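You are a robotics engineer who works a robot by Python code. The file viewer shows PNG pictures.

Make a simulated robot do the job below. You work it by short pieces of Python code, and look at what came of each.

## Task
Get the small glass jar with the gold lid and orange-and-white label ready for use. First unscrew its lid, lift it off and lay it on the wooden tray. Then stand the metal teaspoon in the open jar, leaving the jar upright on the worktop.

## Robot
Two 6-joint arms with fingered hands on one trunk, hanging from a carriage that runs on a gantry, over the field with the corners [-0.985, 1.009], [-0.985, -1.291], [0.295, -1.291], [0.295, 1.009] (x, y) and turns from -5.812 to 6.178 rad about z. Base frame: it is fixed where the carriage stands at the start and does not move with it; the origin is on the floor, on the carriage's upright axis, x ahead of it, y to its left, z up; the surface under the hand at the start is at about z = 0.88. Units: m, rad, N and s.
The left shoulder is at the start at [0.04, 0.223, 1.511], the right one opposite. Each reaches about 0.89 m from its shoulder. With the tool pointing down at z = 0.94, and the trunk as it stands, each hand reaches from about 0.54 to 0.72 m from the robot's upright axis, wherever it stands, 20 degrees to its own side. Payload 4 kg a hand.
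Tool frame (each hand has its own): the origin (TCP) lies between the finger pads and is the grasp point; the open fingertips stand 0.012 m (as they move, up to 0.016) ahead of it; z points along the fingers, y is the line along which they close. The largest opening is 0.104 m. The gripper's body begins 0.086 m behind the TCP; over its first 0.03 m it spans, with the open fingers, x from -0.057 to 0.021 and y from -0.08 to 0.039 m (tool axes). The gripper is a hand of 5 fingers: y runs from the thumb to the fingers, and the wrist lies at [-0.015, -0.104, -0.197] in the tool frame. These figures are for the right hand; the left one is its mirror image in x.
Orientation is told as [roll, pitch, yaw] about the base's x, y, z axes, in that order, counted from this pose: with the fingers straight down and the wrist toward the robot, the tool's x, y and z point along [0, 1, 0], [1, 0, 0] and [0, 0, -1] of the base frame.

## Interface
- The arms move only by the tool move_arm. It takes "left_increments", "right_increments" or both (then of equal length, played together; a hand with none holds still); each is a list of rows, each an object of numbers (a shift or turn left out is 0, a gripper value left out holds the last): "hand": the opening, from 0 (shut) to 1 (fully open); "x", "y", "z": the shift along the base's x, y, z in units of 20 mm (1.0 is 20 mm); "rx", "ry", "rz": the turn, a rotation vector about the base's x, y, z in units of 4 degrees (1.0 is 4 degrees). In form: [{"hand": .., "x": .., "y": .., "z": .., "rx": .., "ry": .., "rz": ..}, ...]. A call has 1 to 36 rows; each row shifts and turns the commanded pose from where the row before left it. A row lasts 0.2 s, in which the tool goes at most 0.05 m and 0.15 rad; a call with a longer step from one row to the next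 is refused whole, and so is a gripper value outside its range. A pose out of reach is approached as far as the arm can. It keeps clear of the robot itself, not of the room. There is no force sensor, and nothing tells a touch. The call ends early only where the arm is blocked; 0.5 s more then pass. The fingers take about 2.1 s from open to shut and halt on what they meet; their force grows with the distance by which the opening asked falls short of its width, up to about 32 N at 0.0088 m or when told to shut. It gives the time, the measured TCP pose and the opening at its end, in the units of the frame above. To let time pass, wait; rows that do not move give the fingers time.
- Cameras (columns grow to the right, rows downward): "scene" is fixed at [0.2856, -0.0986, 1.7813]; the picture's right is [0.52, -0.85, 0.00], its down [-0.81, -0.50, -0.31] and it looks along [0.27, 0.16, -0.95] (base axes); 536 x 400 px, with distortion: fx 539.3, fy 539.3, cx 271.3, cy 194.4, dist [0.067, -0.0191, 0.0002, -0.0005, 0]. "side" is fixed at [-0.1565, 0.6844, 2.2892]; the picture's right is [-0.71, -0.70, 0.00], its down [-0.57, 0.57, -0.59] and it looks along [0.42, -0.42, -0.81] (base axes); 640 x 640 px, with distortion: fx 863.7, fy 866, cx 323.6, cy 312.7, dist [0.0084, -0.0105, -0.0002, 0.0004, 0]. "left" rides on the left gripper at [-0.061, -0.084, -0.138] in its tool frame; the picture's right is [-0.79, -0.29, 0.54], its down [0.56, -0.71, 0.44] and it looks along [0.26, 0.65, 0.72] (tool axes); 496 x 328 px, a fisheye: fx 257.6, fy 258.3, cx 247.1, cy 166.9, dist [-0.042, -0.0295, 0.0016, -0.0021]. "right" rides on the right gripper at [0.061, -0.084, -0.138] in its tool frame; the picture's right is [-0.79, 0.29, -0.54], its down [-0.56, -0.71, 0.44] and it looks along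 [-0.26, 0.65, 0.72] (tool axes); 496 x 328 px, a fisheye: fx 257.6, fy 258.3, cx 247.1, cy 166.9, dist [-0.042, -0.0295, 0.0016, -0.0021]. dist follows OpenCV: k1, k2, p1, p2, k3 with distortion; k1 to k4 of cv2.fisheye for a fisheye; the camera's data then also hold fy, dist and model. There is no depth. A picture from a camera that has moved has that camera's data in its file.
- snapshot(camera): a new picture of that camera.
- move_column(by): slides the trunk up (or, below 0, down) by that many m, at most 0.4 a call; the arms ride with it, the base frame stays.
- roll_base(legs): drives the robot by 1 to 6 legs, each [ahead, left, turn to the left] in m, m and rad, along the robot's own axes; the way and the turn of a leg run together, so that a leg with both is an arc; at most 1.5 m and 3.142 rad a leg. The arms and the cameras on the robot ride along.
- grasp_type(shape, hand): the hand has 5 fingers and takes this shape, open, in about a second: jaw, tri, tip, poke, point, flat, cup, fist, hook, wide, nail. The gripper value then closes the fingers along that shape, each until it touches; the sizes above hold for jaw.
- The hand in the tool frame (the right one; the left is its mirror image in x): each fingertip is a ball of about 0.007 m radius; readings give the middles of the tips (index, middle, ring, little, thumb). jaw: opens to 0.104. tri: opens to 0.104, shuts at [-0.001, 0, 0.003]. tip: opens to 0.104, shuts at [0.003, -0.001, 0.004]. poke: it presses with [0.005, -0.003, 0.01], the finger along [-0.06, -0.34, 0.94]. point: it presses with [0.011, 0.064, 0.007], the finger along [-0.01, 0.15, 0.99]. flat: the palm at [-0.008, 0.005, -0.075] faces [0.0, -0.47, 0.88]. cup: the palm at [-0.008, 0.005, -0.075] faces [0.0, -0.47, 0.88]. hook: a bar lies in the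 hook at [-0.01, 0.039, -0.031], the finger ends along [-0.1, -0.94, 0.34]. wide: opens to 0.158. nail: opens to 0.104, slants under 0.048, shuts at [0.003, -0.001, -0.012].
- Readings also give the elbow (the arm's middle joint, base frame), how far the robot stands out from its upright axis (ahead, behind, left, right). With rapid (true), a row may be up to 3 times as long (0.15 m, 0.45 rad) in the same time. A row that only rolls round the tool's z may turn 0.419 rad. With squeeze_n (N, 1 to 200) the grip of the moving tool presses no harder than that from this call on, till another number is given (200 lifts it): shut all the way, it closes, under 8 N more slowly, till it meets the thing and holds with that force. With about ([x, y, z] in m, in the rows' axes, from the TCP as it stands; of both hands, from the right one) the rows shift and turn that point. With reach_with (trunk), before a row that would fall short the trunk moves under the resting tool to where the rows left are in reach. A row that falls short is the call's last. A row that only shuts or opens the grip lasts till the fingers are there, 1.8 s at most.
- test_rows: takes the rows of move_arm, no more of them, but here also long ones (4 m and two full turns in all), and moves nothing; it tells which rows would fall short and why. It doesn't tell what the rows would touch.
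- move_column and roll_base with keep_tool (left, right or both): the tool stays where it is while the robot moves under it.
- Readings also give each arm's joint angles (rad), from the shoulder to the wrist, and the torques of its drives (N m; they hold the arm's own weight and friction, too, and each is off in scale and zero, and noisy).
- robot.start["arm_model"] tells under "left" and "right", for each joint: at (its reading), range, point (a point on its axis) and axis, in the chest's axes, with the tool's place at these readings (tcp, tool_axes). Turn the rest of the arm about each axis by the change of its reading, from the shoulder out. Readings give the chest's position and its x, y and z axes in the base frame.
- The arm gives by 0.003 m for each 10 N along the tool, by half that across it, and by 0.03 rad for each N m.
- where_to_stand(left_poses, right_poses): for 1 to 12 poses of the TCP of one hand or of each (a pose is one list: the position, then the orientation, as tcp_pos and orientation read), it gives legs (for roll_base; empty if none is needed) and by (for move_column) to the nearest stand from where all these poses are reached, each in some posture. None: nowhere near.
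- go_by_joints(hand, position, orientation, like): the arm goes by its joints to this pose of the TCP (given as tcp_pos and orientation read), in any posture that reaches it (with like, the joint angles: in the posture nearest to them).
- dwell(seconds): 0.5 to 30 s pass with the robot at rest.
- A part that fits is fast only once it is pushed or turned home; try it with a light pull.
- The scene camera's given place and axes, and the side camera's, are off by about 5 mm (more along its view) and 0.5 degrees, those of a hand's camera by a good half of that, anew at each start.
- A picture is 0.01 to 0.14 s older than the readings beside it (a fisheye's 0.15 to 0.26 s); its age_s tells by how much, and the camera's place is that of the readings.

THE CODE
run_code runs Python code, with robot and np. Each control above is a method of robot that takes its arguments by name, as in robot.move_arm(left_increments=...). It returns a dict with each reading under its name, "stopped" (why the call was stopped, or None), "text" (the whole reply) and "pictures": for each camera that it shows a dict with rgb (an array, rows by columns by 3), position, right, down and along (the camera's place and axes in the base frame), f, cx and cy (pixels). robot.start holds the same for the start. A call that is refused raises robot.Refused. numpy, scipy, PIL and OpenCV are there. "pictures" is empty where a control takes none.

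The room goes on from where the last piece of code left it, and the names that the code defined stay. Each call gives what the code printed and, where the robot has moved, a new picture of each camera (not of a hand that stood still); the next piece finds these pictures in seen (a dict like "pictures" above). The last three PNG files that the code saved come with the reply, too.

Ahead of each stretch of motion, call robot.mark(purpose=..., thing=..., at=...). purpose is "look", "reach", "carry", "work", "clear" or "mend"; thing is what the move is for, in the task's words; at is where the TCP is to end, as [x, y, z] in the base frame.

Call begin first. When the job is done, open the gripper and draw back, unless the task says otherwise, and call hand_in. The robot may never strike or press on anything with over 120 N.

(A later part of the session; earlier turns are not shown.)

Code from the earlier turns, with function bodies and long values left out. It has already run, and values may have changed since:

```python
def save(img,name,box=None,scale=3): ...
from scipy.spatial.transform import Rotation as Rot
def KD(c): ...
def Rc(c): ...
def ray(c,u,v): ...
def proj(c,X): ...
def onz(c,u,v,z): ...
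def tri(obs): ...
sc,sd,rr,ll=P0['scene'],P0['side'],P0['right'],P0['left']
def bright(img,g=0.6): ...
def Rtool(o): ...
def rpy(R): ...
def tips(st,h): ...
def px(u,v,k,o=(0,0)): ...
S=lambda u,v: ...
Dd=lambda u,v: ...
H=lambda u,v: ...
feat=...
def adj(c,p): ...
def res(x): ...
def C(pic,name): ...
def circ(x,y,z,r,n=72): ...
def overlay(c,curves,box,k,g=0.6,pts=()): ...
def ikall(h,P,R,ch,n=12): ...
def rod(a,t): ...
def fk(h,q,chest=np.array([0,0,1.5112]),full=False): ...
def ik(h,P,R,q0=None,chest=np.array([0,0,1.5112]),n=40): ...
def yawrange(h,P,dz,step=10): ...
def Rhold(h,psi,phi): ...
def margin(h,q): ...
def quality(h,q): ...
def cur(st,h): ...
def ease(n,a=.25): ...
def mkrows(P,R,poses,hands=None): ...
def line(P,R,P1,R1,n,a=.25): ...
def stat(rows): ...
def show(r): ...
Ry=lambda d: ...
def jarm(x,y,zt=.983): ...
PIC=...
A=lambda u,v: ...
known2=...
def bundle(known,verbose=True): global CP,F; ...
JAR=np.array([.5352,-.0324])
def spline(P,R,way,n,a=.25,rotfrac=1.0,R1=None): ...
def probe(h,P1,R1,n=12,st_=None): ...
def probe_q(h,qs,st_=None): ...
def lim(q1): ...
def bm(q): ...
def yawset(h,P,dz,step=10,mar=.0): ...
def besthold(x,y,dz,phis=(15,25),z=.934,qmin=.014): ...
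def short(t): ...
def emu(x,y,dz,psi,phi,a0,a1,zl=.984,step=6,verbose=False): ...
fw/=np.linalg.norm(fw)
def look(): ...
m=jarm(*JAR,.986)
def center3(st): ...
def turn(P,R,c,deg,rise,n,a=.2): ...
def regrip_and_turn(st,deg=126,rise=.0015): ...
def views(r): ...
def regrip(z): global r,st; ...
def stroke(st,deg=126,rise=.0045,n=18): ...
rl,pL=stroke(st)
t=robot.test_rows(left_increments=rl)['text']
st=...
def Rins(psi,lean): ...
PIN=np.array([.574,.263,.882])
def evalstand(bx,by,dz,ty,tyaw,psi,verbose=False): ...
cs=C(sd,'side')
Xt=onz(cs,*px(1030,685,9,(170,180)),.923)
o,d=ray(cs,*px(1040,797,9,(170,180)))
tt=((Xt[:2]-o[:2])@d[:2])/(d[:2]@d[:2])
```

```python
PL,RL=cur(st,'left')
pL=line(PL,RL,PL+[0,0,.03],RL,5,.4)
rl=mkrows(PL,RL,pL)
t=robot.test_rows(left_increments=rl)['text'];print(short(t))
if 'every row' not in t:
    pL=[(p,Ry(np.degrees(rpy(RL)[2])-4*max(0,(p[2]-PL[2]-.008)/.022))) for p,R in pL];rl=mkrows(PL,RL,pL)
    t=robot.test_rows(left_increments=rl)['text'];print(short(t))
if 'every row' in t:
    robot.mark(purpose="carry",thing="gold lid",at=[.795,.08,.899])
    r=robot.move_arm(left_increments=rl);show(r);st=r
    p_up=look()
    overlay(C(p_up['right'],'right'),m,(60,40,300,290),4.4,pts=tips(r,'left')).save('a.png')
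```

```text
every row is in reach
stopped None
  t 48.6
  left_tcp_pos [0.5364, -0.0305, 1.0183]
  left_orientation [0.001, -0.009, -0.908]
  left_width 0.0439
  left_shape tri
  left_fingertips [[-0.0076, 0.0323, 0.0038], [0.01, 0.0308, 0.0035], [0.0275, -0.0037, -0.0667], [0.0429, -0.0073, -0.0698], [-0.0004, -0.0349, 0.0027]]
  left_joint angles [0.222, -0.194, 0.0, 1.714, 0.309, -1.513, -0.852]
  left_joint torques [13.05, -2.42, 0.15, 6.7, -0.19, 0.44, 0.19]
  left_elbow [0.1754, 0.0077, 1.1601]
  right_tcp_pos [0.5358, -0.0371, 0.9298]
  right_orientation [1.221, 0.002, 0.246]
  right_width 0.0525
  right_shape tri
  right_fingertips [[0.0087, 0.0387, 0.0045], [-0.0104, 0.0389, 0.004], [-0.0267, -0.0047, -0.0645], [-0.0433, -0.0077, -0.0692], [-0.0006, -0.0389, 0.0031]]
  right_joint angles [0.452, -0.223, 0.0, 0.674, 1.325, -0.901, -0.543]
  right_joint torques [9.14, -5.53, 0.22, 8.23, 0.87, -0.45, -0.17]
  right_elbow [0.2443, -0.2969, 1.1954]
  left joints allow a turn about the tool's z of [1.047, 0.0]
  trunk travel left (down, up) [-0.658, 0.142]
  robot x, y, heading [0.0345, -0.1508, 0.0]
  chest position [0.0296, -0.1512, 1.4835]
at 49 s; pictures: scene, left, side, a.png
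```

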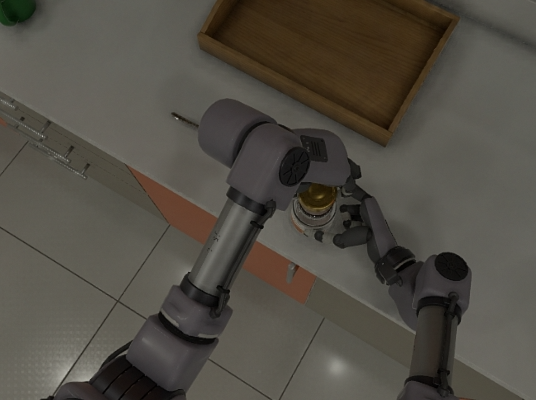

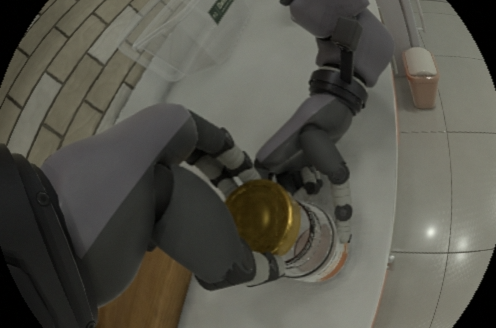

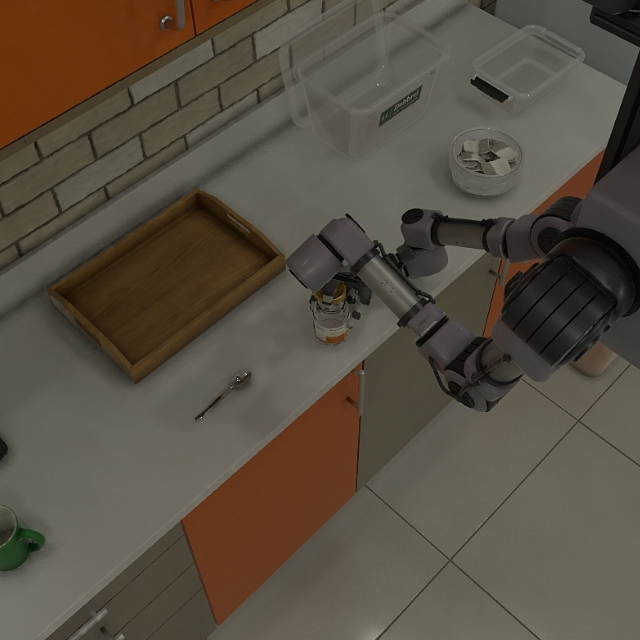

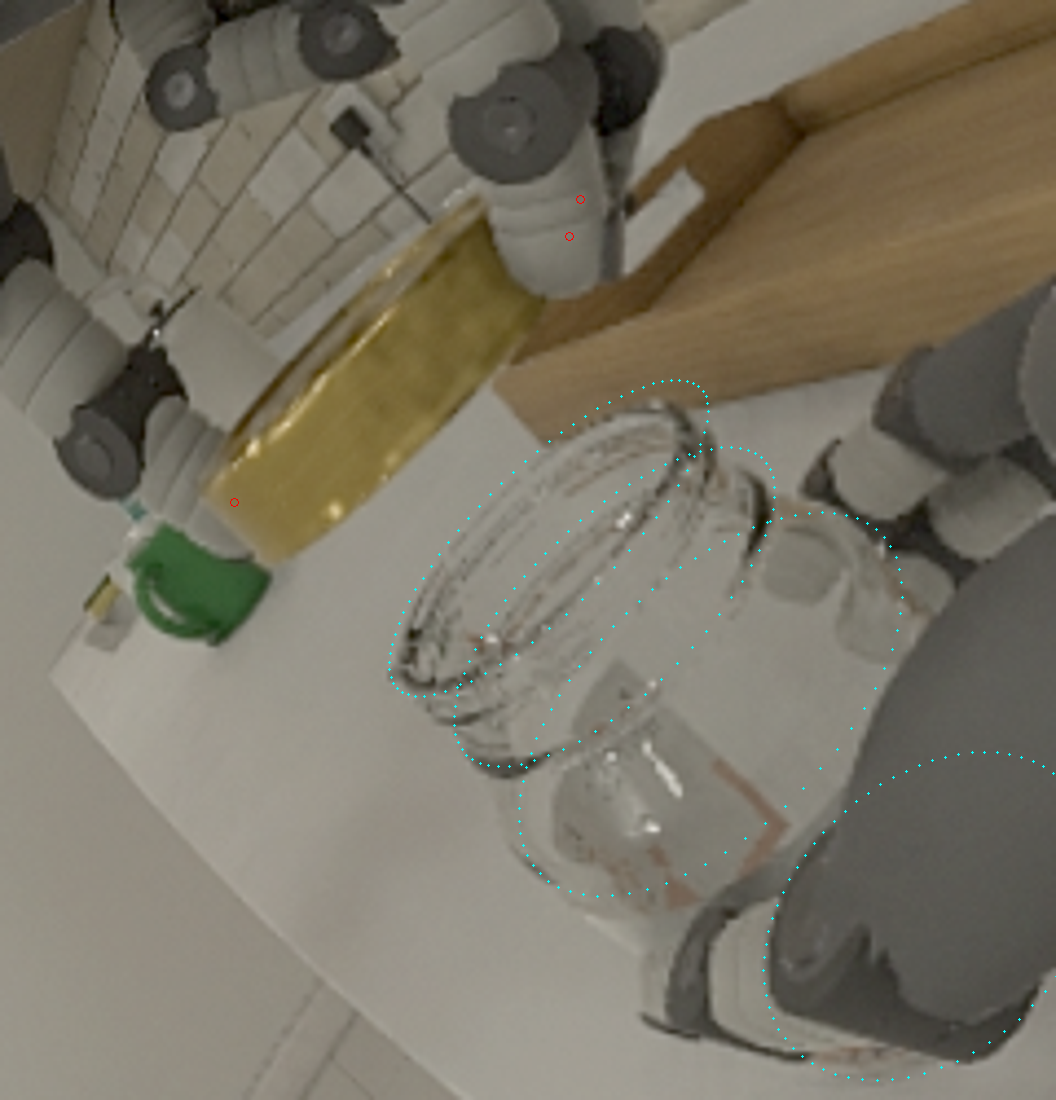

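```python
PL,RL=cur(st,'left');PR,RR=cur(st,'right')
n=16
pL=line(PL,RL,[.685,.08,1.005],Ry(-15),n,.3)
pR=[(PR,RR)]*6+spline(PR,RR,[PR-.07*fw+[0,0,.012],[.49,-.225,1.05]],10,.3,1,Rhold('right',0,20))
rl=mkrows(PL,RL,pL);rr_=mkrows(PR,RR,pR,[1.0]+[None]*(n-1));print(stat(rl),stat(rr_))
print(np.array([p for p,R in pR]))
t=robot.test_rows(left_increments=rl,right_increments=rr_)['text'];print(short(t))
```

```text
(np.float64(0.01656437505612572), np.float64(0.05765897768882975)) (np.float64(0.03711073366561216), np.float64(0.03514457557241085))
[[ 0.5358 -0.0371  0.9298]
 [ 0.5358 -0.0371  0.9298]
 [ 0.5358 -0.0371  0.9298]
 [ 0.5358 -0.0371  0.9298]
 [ 0.5358 -0.0371  0.9298]
 [ 0.5358 -0.0371  0.9298]
 [ 0.5381 -0.0431  0.9301]
 [ 0.5444 -0.0609  0.9319]
 [ 0.5513 -0.0888  0.9374]
 [ 0.5523 -0.1182  0.9465]
 [ 0.548  -0.1457  0.9607]
 [ 0.5386 -0.1714  0.9803]
 [ 0.5238 -0.195   1.0049]
 [ 0.5068 -0.2125  1.0288]
 [ 0.4945 -0.222   1.0445]
 [ 0.49   -0.225   1.05  ]]
every row is in reach
at 49 s; pictures: scene, side
```

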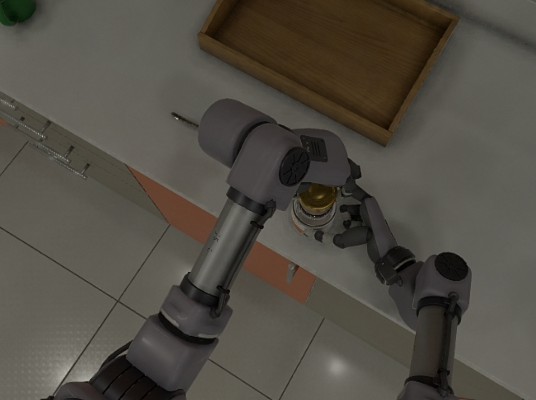

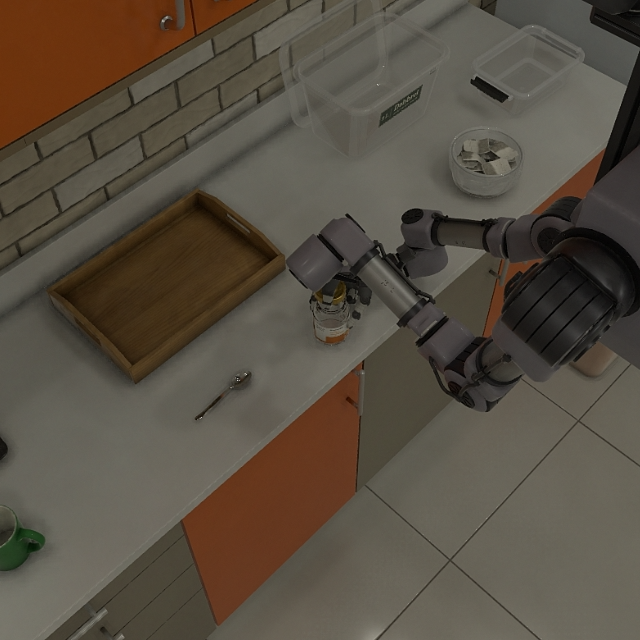

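```python
n=18
pL=line(PL,RL,[.685,.08,1.005],Ry(-15),n,.3)
pR=[(PR,RR)]*8+spline(PR,RR,[PR-.07*fw+[0,0,.012],[.49,-.225,1.05]],10,.35,1,Rhold('right',0,20))
rl=mkrows(PL,RL,pL);rr_=mkrows(PR,RR,pR,[1.0]+[None]*(n-1))
robot.mark(purpose="carry",thing="gold lid",at=[.795,.08,.899])
r=robot.move_arm(left_increments=rl,right_increments=rr_);show(r);st=r
if r['stopped'] is None:
    p_a=look()
    r=robot.roll_base(legs=[[.11,0,0]]);show(r);st=r
    p_b=look()
```

```text
stopped None
  t 52.7
  left_tcp_pos [0.6843, 0.0787, 1.0054]
  left_orientation [-0.002, 0.004, -0.262]
  left_width 0.0431
  left_shape tri
  left_fingertips [[-0.0076, 0.0323, 0.0038], [0.01, 0.0308, 0.0035], [0.0275, -0.0037, -0.0667], [0.0429, -0.0073, -0.0698], [-0.0004, -0.0349, 0.0027]]
  left_joint angles [0.552, -0.023, 0.0, 1.138, 0.152, -1.072, -0.284]
  left_joint torques [17.27, 0.16, -0.17, 7.6, -0.68, 0.77, 0.14]
  left_elbow [0.2759, 0.0657, 1.2088]
  right_tcp_pos [0.4913, -0.2256, 1.0497]
  right_orientation [1.215, 0.0, 0.0]
  right_width 0.1034
  right_shape tri
  right_fingertips [[0.0107, 0.0569, 0.0033], [-0.01, 0.0594, 0.0044], [-0.0263, -0.0068, -0.0561], [-0.0423, -0.0086, -0.0621], [0.0002, -0.0581, 0.0019]]
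  right_joint angles [-0.093, 0.044, 0.0, 1.829, 1.148, -0.983, 0.19]
  right_joint torques [4.55, -0.17, -0.01, 10.93, 0.57, 0.65, -0.2]
  right_elbow [0.0691, -0.39, 1.1381]
  left joints allow a turn about the tool's z of [0.873, -1.571]
  right joints allow a turn about the tool's z of [1.745, -1.92]
  trunk travel left (down, up) [-0.658, 0.142]
  robot x, y, heading [0.0345, -0.1508, 0.0]
  chest position [0.0297, -0.1513, 1.4835]
stopped None
  t 54.2
  left_tcp_pos [0.7941, 0.0789, 1.0043]
  left_orientation [-0.002, 0.004, -0.264]
  left_width 0.0431
  left_shape tri
  left_fingertips [[-0.0076, 0.0323, 0.0038], [0.01, 0.0308, 0.0035], [0.0275, -0.0037, -0.0667], [0.0429, -0.0073, -0.0698], [-0.0004, -0.0349, 0.0027]]
  left_joint angles [0.552, -0.021, 0.0, 1.136, 0.154, -1.07, -0.284]
  left_joint torques [18.4, 0.79, 0.13, 7.02, -0.6, 0.73, 0.15]
  left_elbow [0.384, 0.062, 1.2054]
  right_tcp_pos [0.6007, -0.2269, 1.0498]
  right_orientation [1.22, -0.004, -0.001]
  right_width 0.1034
  right_shape tri
  right_fingertips [[0.0107, 0.0569, 0.0033], [-0.01, 0.0594, 0.0044], [-0.0263, -0.0068, -0.0561], [-0.0423, -0.0086, -0.0621], [0.0002, -0.0581, 0.0019]]
  right_joint angles [-0.094, 0.047, 0.0, 1.827, 1.161, -0.977, 0.182]
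  right_joint torques [4.82, -1.27, 0.05, 10.89, 0.58, 0.68, -0.17]
  right_elbow [0.1777, -0.3918, 1.1371]
  trunk travel left (down, up) [-0.657, 0.143]
  robot x, y, heading [0.1411, -0.1525, -0.0]
  chest position [0.1394, -0.1515, 1.483]
at 54 s; pictures: scene, right, left, side
```

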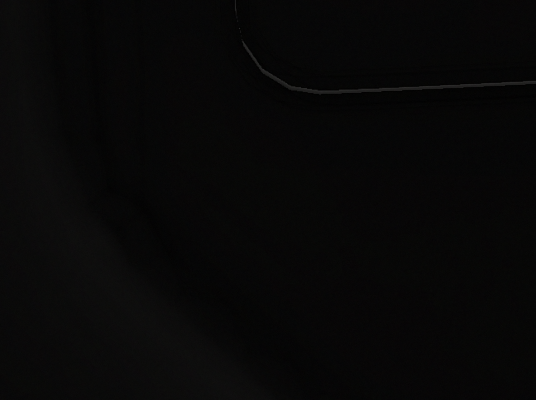

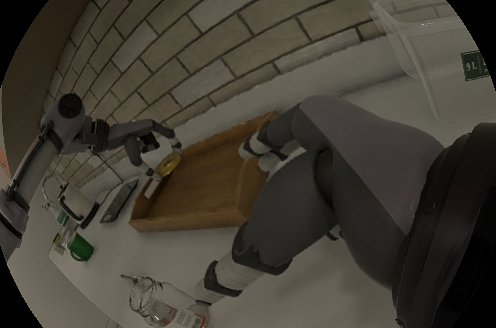

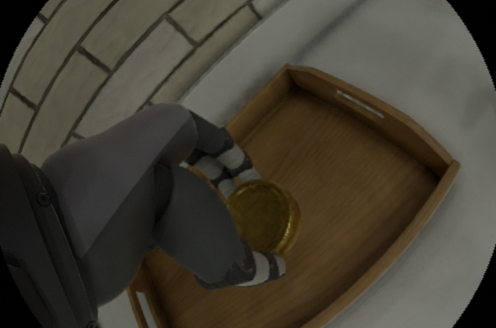

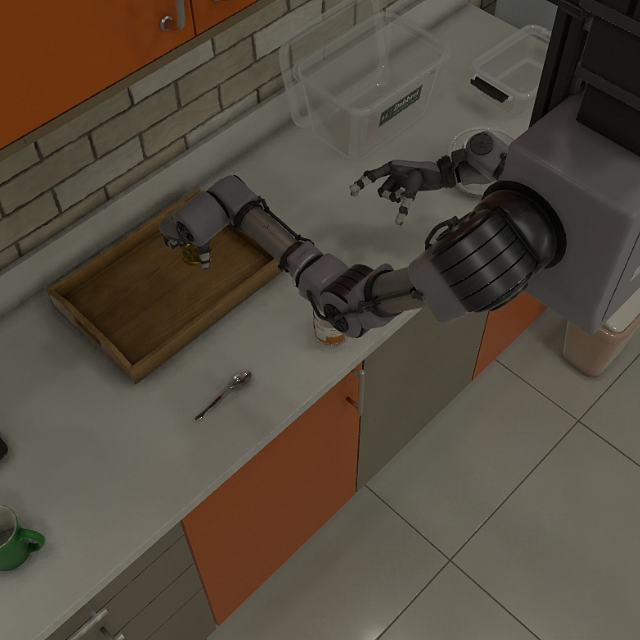

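```python
robot.mark(purpose="carry",thing="gold lid",at=[.795,.08,.899])
r=robot.move_column(by=-0.05);st=r;print(r['stopped'],r['left_tcp_pos'],r['left_joint torques'])
PL,RL=cur(st,'left')
pL=line(PL,RL,[.795,.08,.8985],Ry(-15),8,.5)
rl=mkrows(PL,RL,pL)
t=robot.test_rows(left_increments=rl)['text'];print(short(t))
if 'every row' in t:
    r=robot.move_arm(left_increments=rl);show(r);st=r
    pc=look()
    save(bright(pc['left']['rgb']),'a.png',(170,110,380,320),5)
    save(bright(pc['right']['rgb']),'b.png',(120,110,260,240),7)
```

```text
None [0.7948, 0.0785, 0.9562] [18.24, 0.04, -0.16, 7.09, -0.57, 0.8, 0.1]
every row is in reach
stopped None
  t 57.4
  left_tcp_pos [0.7954, 0.0796, 0.9008]
  left_orientation [-0.002, -0.004, -0.266]
  left_width 0.0433
  left_shape tri
  left_fingertips [[-0.0081, 0.0306, 0.0048], [0.01, 0.0308, 0.0035], [0.0275, -0.0037, -0.0667], [0.0429, -0.0073, -0.0698], [-0.0002, -0.0355, 0.0028]]
  left_joint angles [0.571, -0.017, 0.0, 0.93, 0.182, -0.876, -0.328]
  left_joint torques [14.77, 1.56, -0.01, 4.69, -0.56, 0.45, 0.07]
  left_elbow [0.3924, 0.0647, 1.1596]
  right_tcp_pos [0.5995, -0.2266, 1.0007]
  right_orientation [1.22, -0.004, -0.001]
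  right_width 0.1034
  right_shape tri
  right_fingertips [[0.0107, 0.0569, 0.0033], [-0.01, 0.0594, 0.0044], [-0.0263, -0.0068, -0.0561], [-0.0423, -0.0086, -0.0621], [0.0002, -0.0581, 0.0019]]
  right_joint angles [-0.096, 0.047, 0.0, 1.827, 1.161, -0.977, 0.183]
  right_joint torques [5.15, -0.24, 0.63, 10.49, 0.59, 0.68, -0.15]
  right_elbow [0.1782, -0.3912, 1.0888]
  left joints allow a turn about the tool's z of [0.524, -1.396]
  trunk travel left (down, up) [-0.607, 0.193]
  robot x, y, heading [0.1415, -0.1525, -0.0]
  chest position [0.1401, -0.1509, 1.4327]
at 57 s; pictures: scene, right, left, side, a.png, b.png
```

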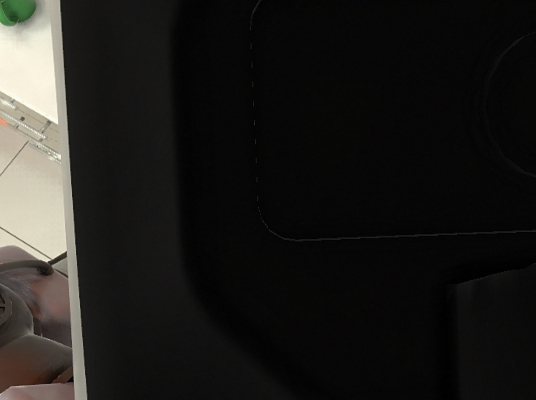

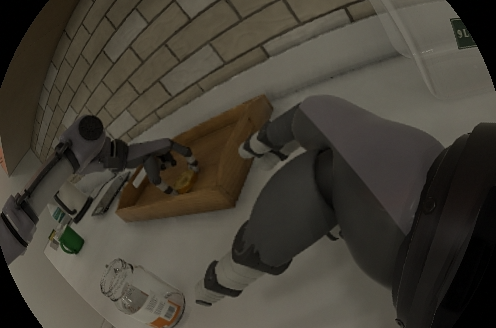

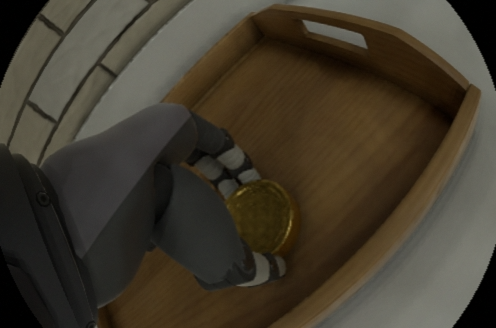

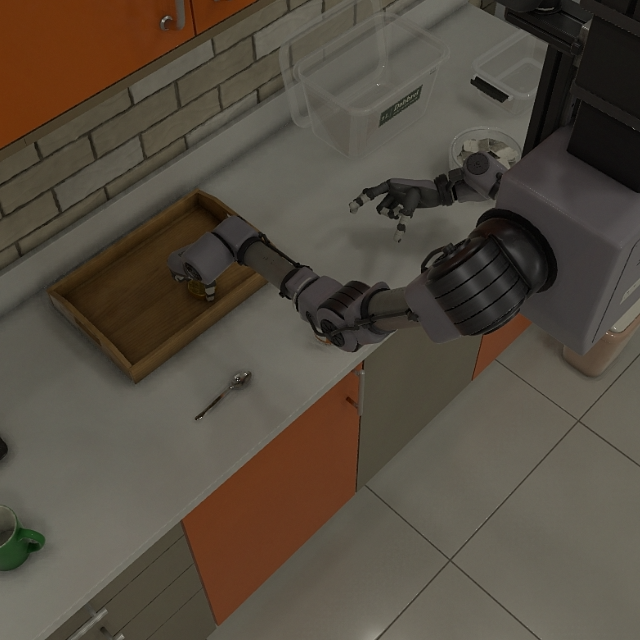

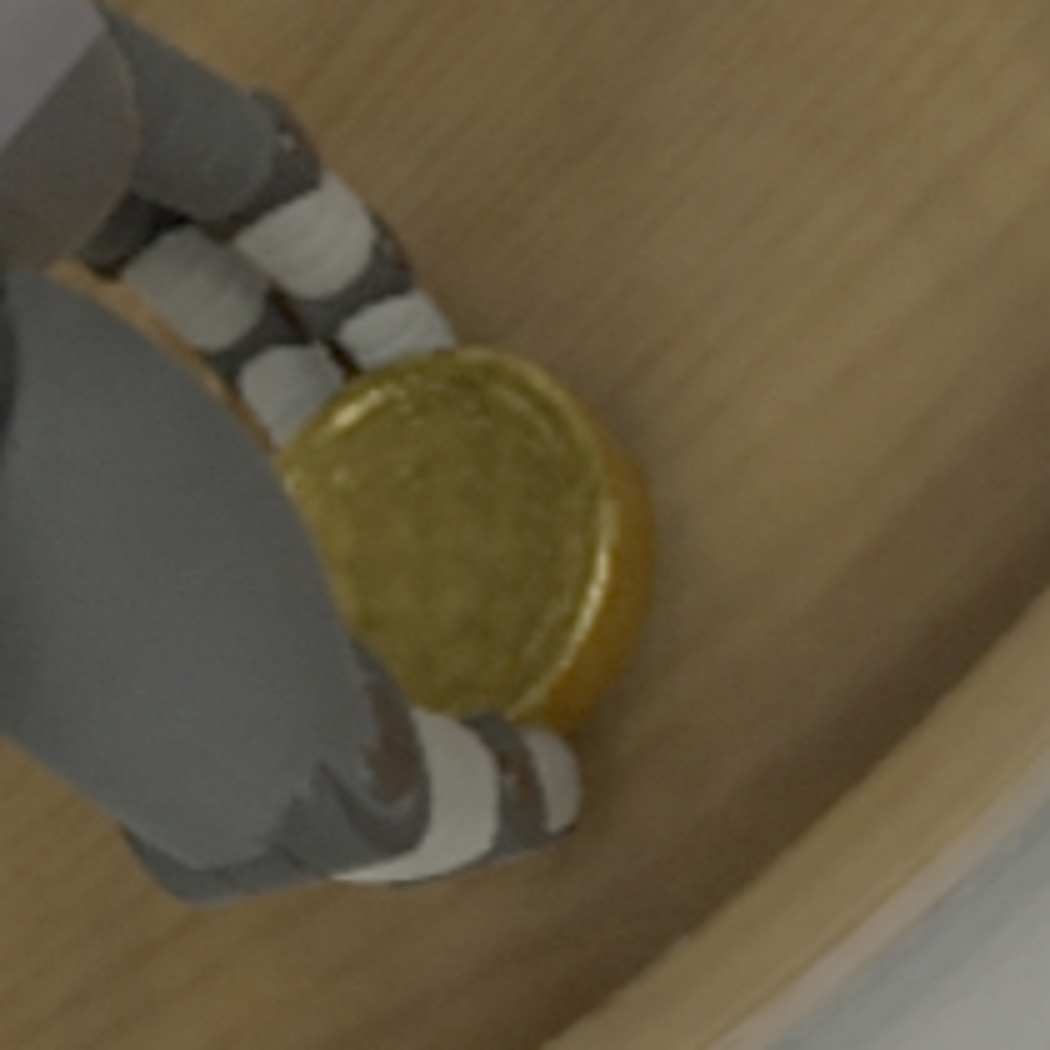

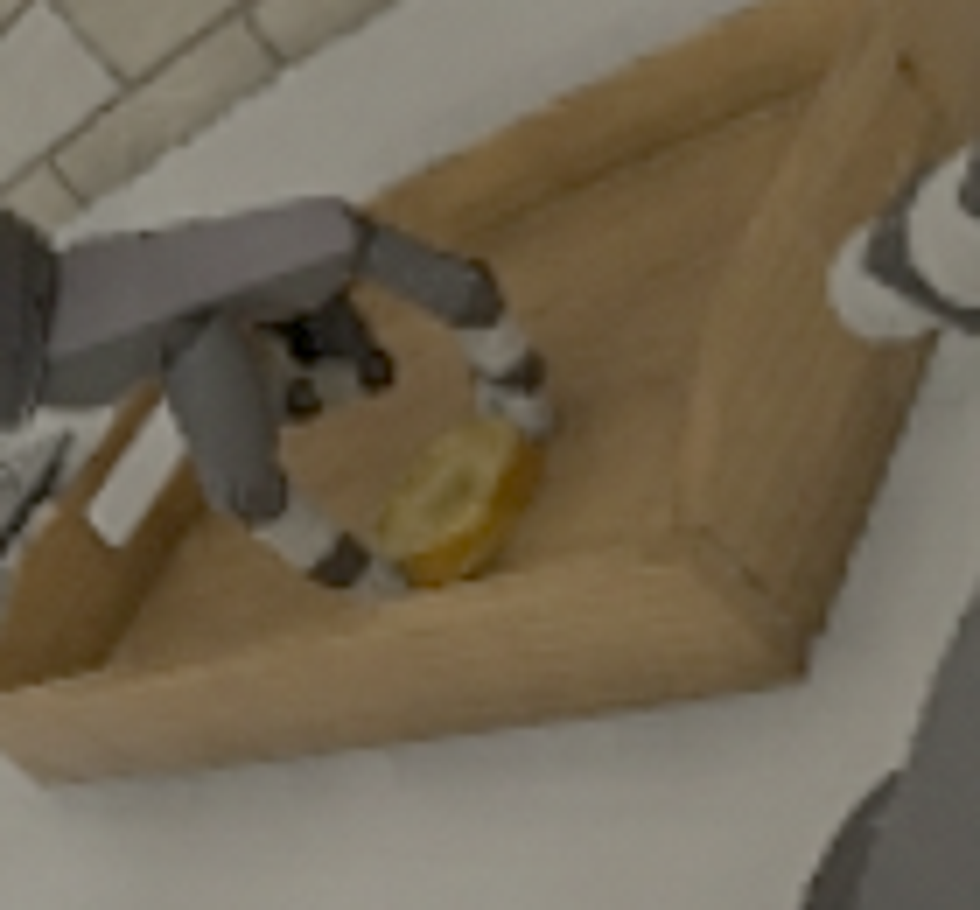

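```python
robot.mark(purpose="clear",thing="gold lid",at=[.795,.08,.95])
r=robot.move_arm(left_increments=[{'z':.13,'hand':.68},{'hand':.68},{'hand':.68},{'x':0.0},{'x':0.0}]);st=r
print(r['left_tcp_pos'],r['left_width'],r['left_fingertips'],r['left_joint torques'])
PL,RL=cur(st,'left')
pL=spline(PL,RL,[PL+[-.002,.002,.035],[.74,.125,.975],[.575,.262,.945]],13,.3,1,Ry(1))
print(np.array([p for p,R in pL]))
rl=mkrows(PL,RL,pL);print(stat(rl))
t=robot.test_rows(left_increments=rl)['text'];print(short(t))
pc=look();save(bright(pc['left']['rgb']),'a.png',(170,110,380,320),4)
```

```text
[0.7942, 0.0797, 0.9006] 0.0778 [[-0.0095, 0.0478, 0.0051], [0.0101, 0.0475, 0.0028], [0.0258, -0.0075, -0.0568], [0.0415, -0.0093, -0.063], [0.0, -0.0444, 0.0025]] [16.97, 0.24, 0.09, 6.37, -0.53, 0.63, 0.15]
[[0.7942 0.0797 0.9059]
 [0.7936 0.0804 0.9212]
 [0.791  0.0828 0.9403]
 [0.772  0.0986 0.9622]
 [0.7421 0.1233 0.9749]
 [0.7163 0.1447 0.9749]
 [0.6899 0.1666 0.974 ]
 [0.6628 0.1891 0.9715]
 [0.6349 0.2122 0.9665]
 [0.6092 0.2336 0.9592]
 [0.5904 0.2492 0.9521]
 [0.5789 0.2588 0.9469]
 [0.575  0.262  0.945 ]]
(np.float64(0.0408369505467781), np.float64(0.030920253028331544))
every row is in reach
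at 59 s; pictures: scene, left, side, a.png
```

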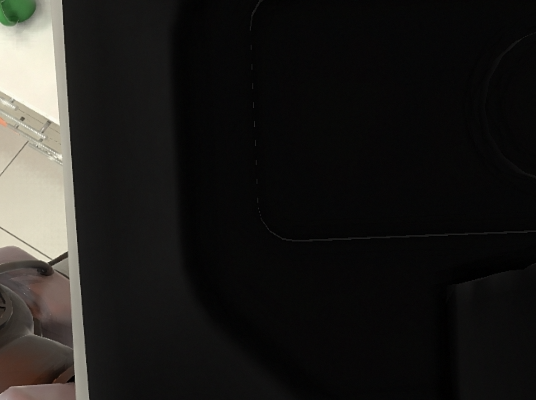

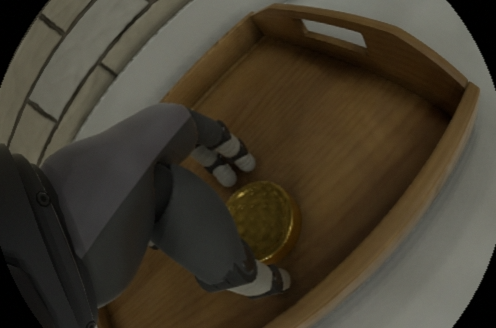

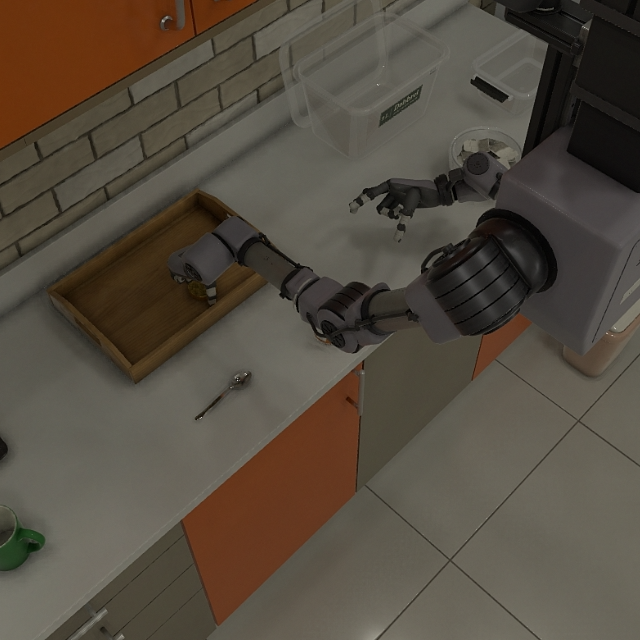

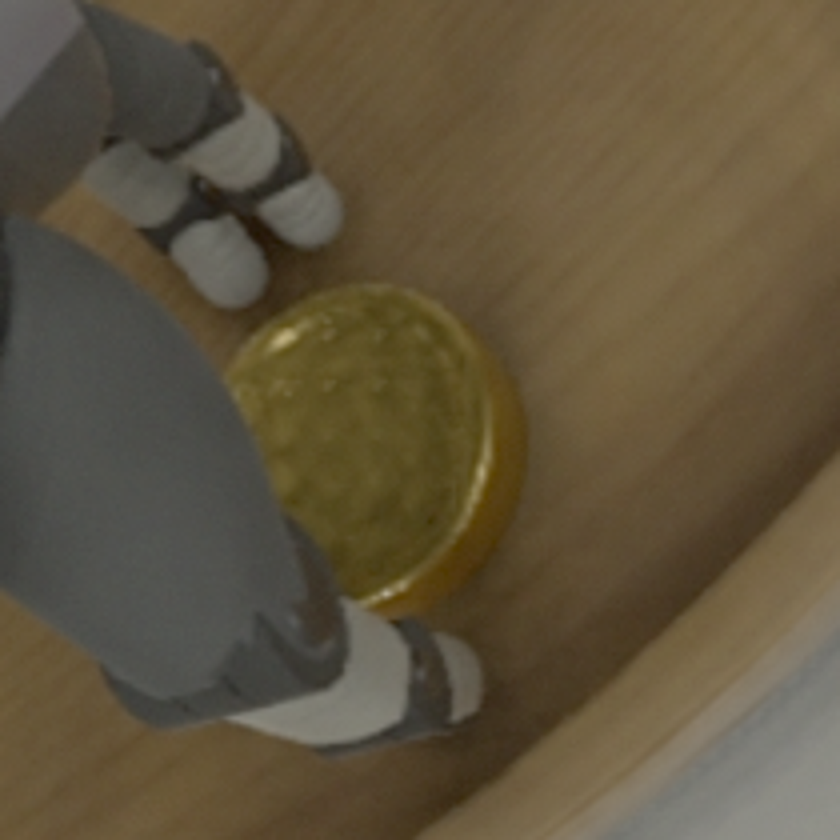

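```python
robot.mark(purpose="reach",thing="metal teaspoon",at=[.575,.262,.884])
r=robot.move_arm(left_increments=rl);st=r;print(r['stopped'],r['left_tcp_pos'],r['left_orientation'])
r=robot.grasp_type(shape='nail',hand='left');show(r);st=r
p_c=look()
spl=np.linspace(F['hend']*[1,1,0]+[0,0,.883],F['spoontip'],30)
overlay(C(p_c['left'],'left'),[spl],(130,100,430,328),4,pts=tips(r,'left')).save('a.png')
```

```text
None [0.5752, 0.263, 0.9434] [0.001, 0.0, 0.014]
stopped None
  t 62.8
  left_tcp_pos [0.5755, 0.2629, 0.9434]
  left_orientation [0.001, 0.0, 0.014]
  left_width 0.0923
  left_shape nail
  left_fingertips [[-0.0109, 0.0577, 0.0029], [0.0101, -0.0036, -0.0432], [0.0257, -0.0071, -0.0562], [0.0417, -0.0092, -0.0615], [0.0003, -0.0592, 0.0008]]
  left_joint angles [-0.195, 0.539, 0.0, 1.878, 0.403, -1.005, 0.208]
  left_joint torques [6.88, 8.58, 0.12, 6.18, -0.88, 0.71, 0.15]
  left_elbow [0.1497, 0.2488, 1.1405]
  right_tcp_pos [0.5994, -0.2268, 1.0007]
  right_orientation [1.22, -0.004, -0.001]
  right_width 0.1034
  right_shape tri
  right_fingertips [[0.0107, 0.0569, 0.0033], [-0.01, 0.0594, 0.0044], [-0.0263, -0.0068, -0.0561], [-0.0423, -0.0086, -0.0621], [0.0002, -0.0581, 0.0019]]
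  right_joint angles [-0.096, 0.047, 0.0, 1.829, 1.161, -0.977, 0.183]
  right_joint torques [4.81, -0.62, -0.17, 10.78, 0.53, 0.55, -0.09]
  right_elbow [0.1782, -0.3912, 1.0888]
  trunk travel left (down, up) [-0.607, 0.193]
  robot x, y, heading [0.1415, -0.1525, -0.0]
  chest position [0.14, -0.151, 1.4326]
at 64 s; pictures: scene, left, side, a.png
```

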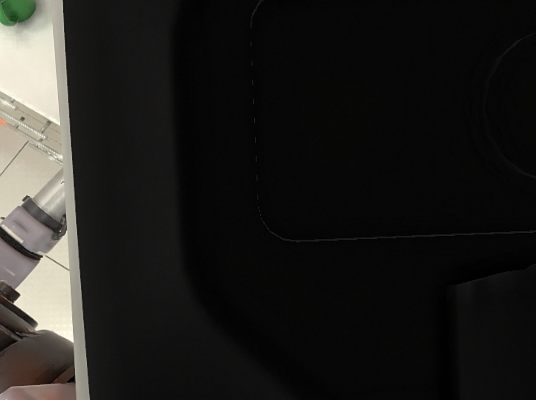

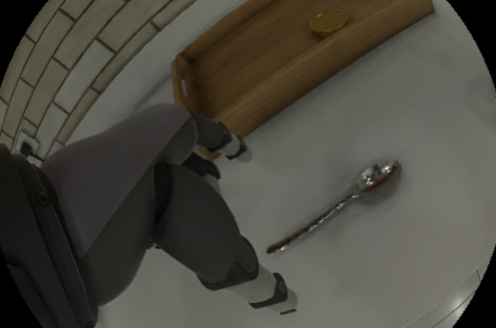

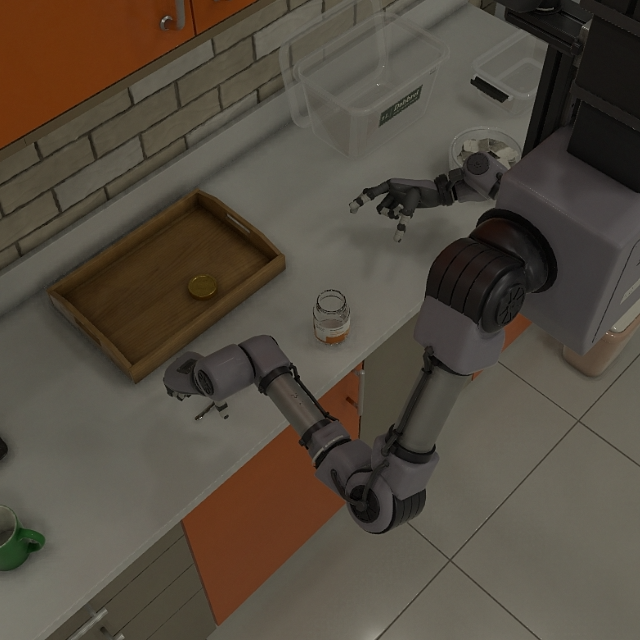

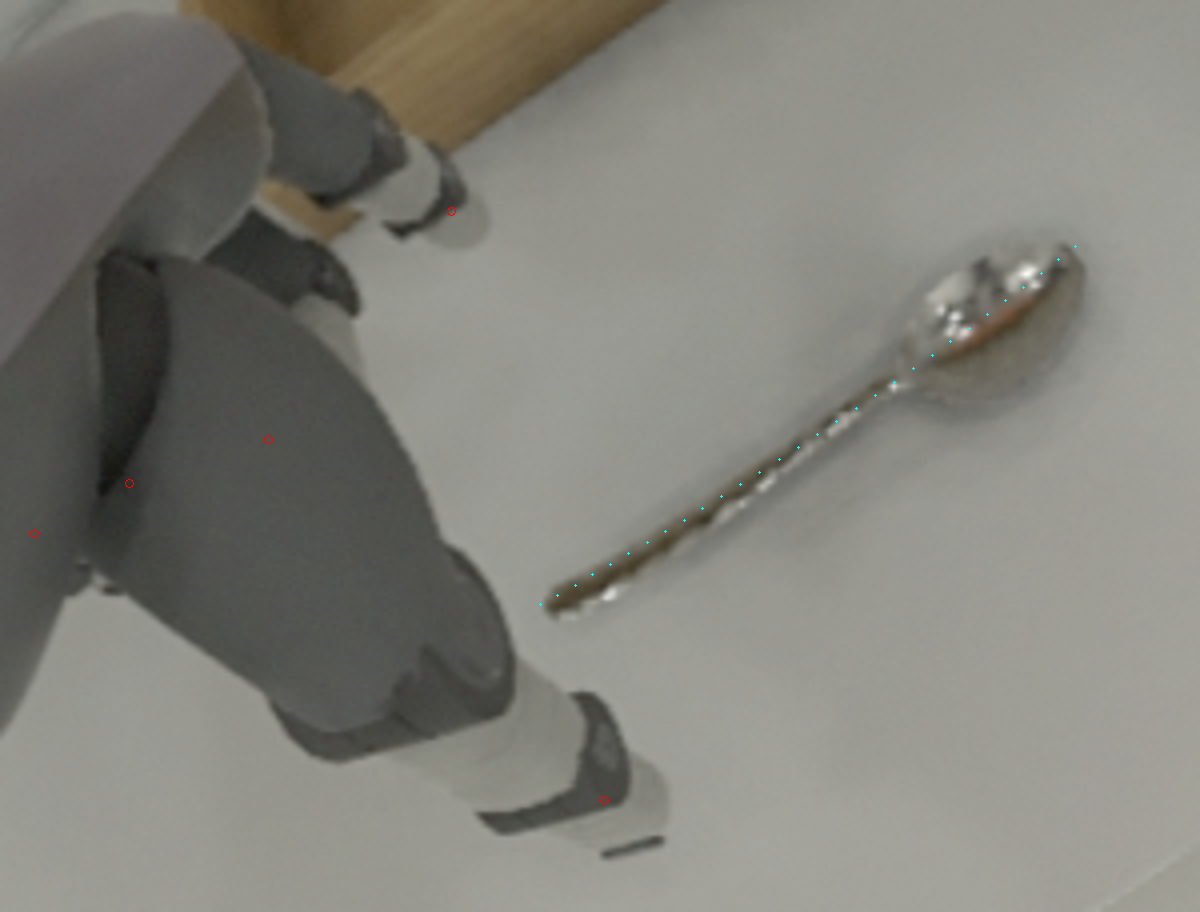

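```python
save(bright(p_c['left']['rgb'],.7),'a.png',(255,150,415,270),8)
save(bright(p_b['right']['rgb'],.6),'b.png',(100,255,180,315),12)
save(bright(p_a['left']['rgb'],.6),'c.png',None,2.5)
```

```text
at 64 s; pictures: a.png, b.png, c.png
```

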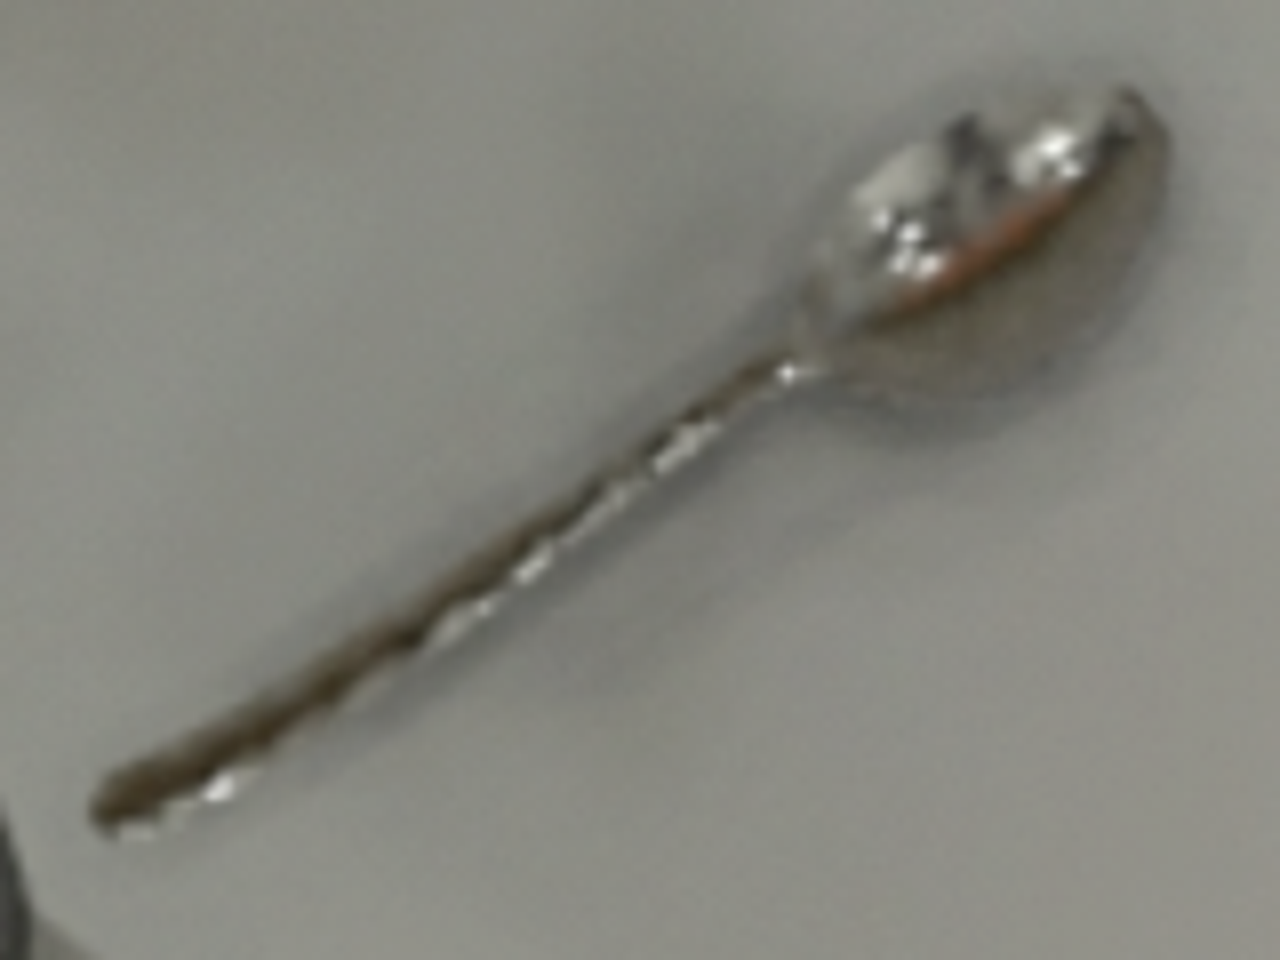

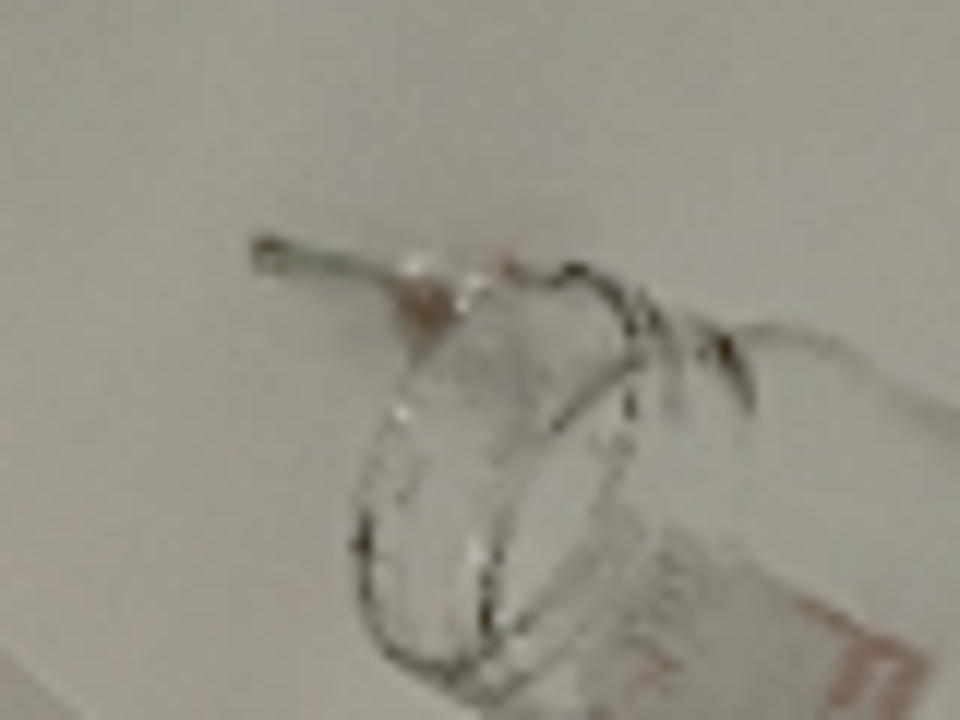

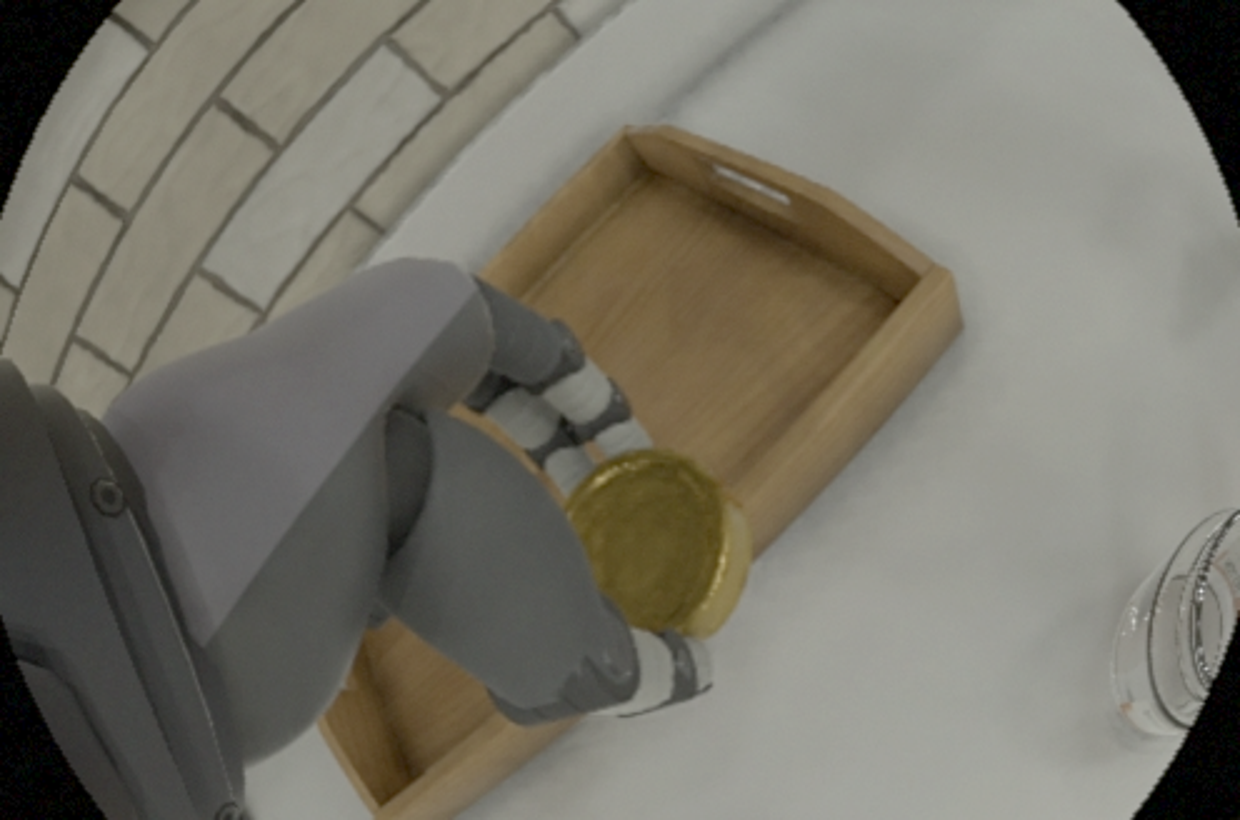

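```python
PIC['left2']=('left',p_c['left']);PIC['left3']=('left',p_a['left']);PIC['right2']=('right',p_b['right'])
B=lambda u,v:px(u,v,8,(255,150))
feat['hend']['left2']=B(95,822);feat['hend']['right2']=px(252,250,12,(100,255))
feat['neck']['left2']=B(800,360);feat['spoontip']['left2']=B(1155,108)
feat['NRb']['left3']=px(963,325,2.5);feat['NRt']['left3']=px(950,270,2.5);feat['FRt']['left3']=px(627,124,2.5)
tl2=tips(st,'left')
known3=known2+[('left2',tl2[0],px(462,218,4,(130,100))),('left2',tl2[4],px(625,805,4,(130,100)))]
bundle(known3)
cl=C(p_c['left'],'left')
for uv in[(190,740),(235,805),(330,650),(370,705),(500,535),(530,585),(680,410),(705,440)]: print(uv,onz(cl,*B(*uv),.885))
for uv in[(900,150),(1060,360)]: print('bowl',onz(cl,*B(*uv),.889))
```

```text
34.881688801902826 {'scene': array([ 0.0024,  0.0021,  0.0003, -0.0066,  0.0028,  0.0114]), 'side': array([ 0.0016,  0.0007,  0.0014,  0.0024, -0.0023,  0.0042]), 'left': array([-0.0012, -0.0004, -0.0007, -0.003 ,  0.0022, -0.0039]), 'right': array([ 0.0024,  0.0027, -0.004 , -0.0039,  0.0001, -0.0008])}
NRb [ 0.7165 -0.0803  0.881 ] [0.0015 0.001  0.002 ]
NRt [ 0.7194 -0.0804  0.9236] [0.0019 0.0012 0.0025]
FRt [ 0.9912 -0.0794  0.9234] [0.0027 0.0013 0.0023]
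NLt [0.7217 0.3156 0.9248] [0.0021 0.0017 0.0031]
NLb [0.7185 0.3186 0.8813] [0.0019 0.0016 0.0021]
FLt [0.9965 0.3154 0.9195] [0.0039 0.0018 0.0037]
spoontip [0.5764 0.1493 0.8884] [0.0014 0.0009 0.003 ]
neck [0.5767 0.1958 0.8866] [0.0014 0.0009 0.0031]
lid [ 0.5352 -0.0325  0.9837] [0.001  0.001  0.0019]
hend [0.5743 0.2882 0.8811] [0.0014 0.0013 0.0025]
(190, 740) [0.5756 0.2724 0.885 ]
(235, 805) [0.5663 0.2703 0.885 ]
(330, 650) [0.5768 0.254  0.885 ]
(370, 705) [0.5689 0.2523 0.885 ]
(500, 535) [0.5782 0.2321 0.885 ]
(530, 585) [0.5715 0.2316 0.885 ]
(680, 410) [0.5795 0.2092 0.885 ]
(705, 440) [0.575  0.2084 0.885 ]
bowl [0.5884 0.175  0.889 ]
bowl [0.559  0.1733 0.889 ]
at 64 s; pictures: none, as the robot has not moved
```

```python
PL,RL=cur(st,'left')
pL=line(PL,RL,[.5745,.2665,.897],Ry(1.5),9,.4)
rl=mkrows(PL,RL,pL,[.2]+[None]*8)
robot.mark(purpose="reach",thing="metal teaspoon",at=[.574,.266,.876])
r=robot.move_arm(left_increments=rl);show(r);st=r
p_d=look();print(tips(r,'left'))
spl=np.linspace(F['hend']*[1,1,0]+[0,0,.883],F['neck'],20)
overlay(C(p_d['left'],'left'),[spl],(190,150,350,280),7,pts=tips(r,'left')).save('a.png')
overlay(C(p_d['side'],'side'),[spl],(170,360,260,440),11,pts=tips(r,'left')).save('b.png')
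```

```text
stopped None
  t 66.2
  left_tcp_pos [0.5758, 0.2667, 0.8989]
  left_orientation [0.003, 0.002, 0.032]
  left_width 0.0213
  left_shape nail
  left_fingertips [[-0.0068, 0.0157, -0.0126], [0.01, -0.0038, -0.0471], [0.0257, -0.0071, -0.0562], [0.0419, -0.0106, -0.0626], [-0.0015, -0.019, -0.0134]]
  left_joint angles [-0.175, 0.463, 0.0, 1.735, 0.37, -0.906, 0.14]
  left_joint torques [6.81, 7.96, 0.11, 6.19, -0.95, 0.83, 0.1]
  left_elbow [0.1575, 0.2255, 1.1252]
  right_tcp_pos [0.5994, -0.2267, 1.0007]
  right_orientation [1.22, -0.004, -0.001]
  right_width 0.1034
  right_shape tri
  right_fingertips [[0.0107, 0.0569, 0.0033], [-0.01, 0.0594, 0.0044], [-0.0263, -0.0068, -0.0561], [-0.0423, -0.0086, -0.0621], [0.0002, -0.0581, 0.0019]]
  right_joint angles [-0.096, 0.047, 0.0, 1.829, 1.161, -0.977, 0.183]
  right_joint torques [4.31, 0.19, 0.44, 10.67, 0.63, 0.73, -0.19]
  right_elbow [0.1782, -0.3912, 1.0888]
  left joints allow a turn about the tool's z of [2.443, -2.793]
  trunk travel left (down, up) [-0.607, 0.193]
  robot x, y, heading [0.1415, -0.1525, -0.0]
  chest position [0.14, -0.151, 1.4326]
[[0.5917 0.2604 0.9114]
 [0.5718 0.2764 0.946 ]
 [0.568  0.292  0.9552]
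 [0.564  0.3081 0.9616]
 [0.5569 0.2646 0.9123]]
at 66 s; pictures: scene, left, side, a.png, b.png
```

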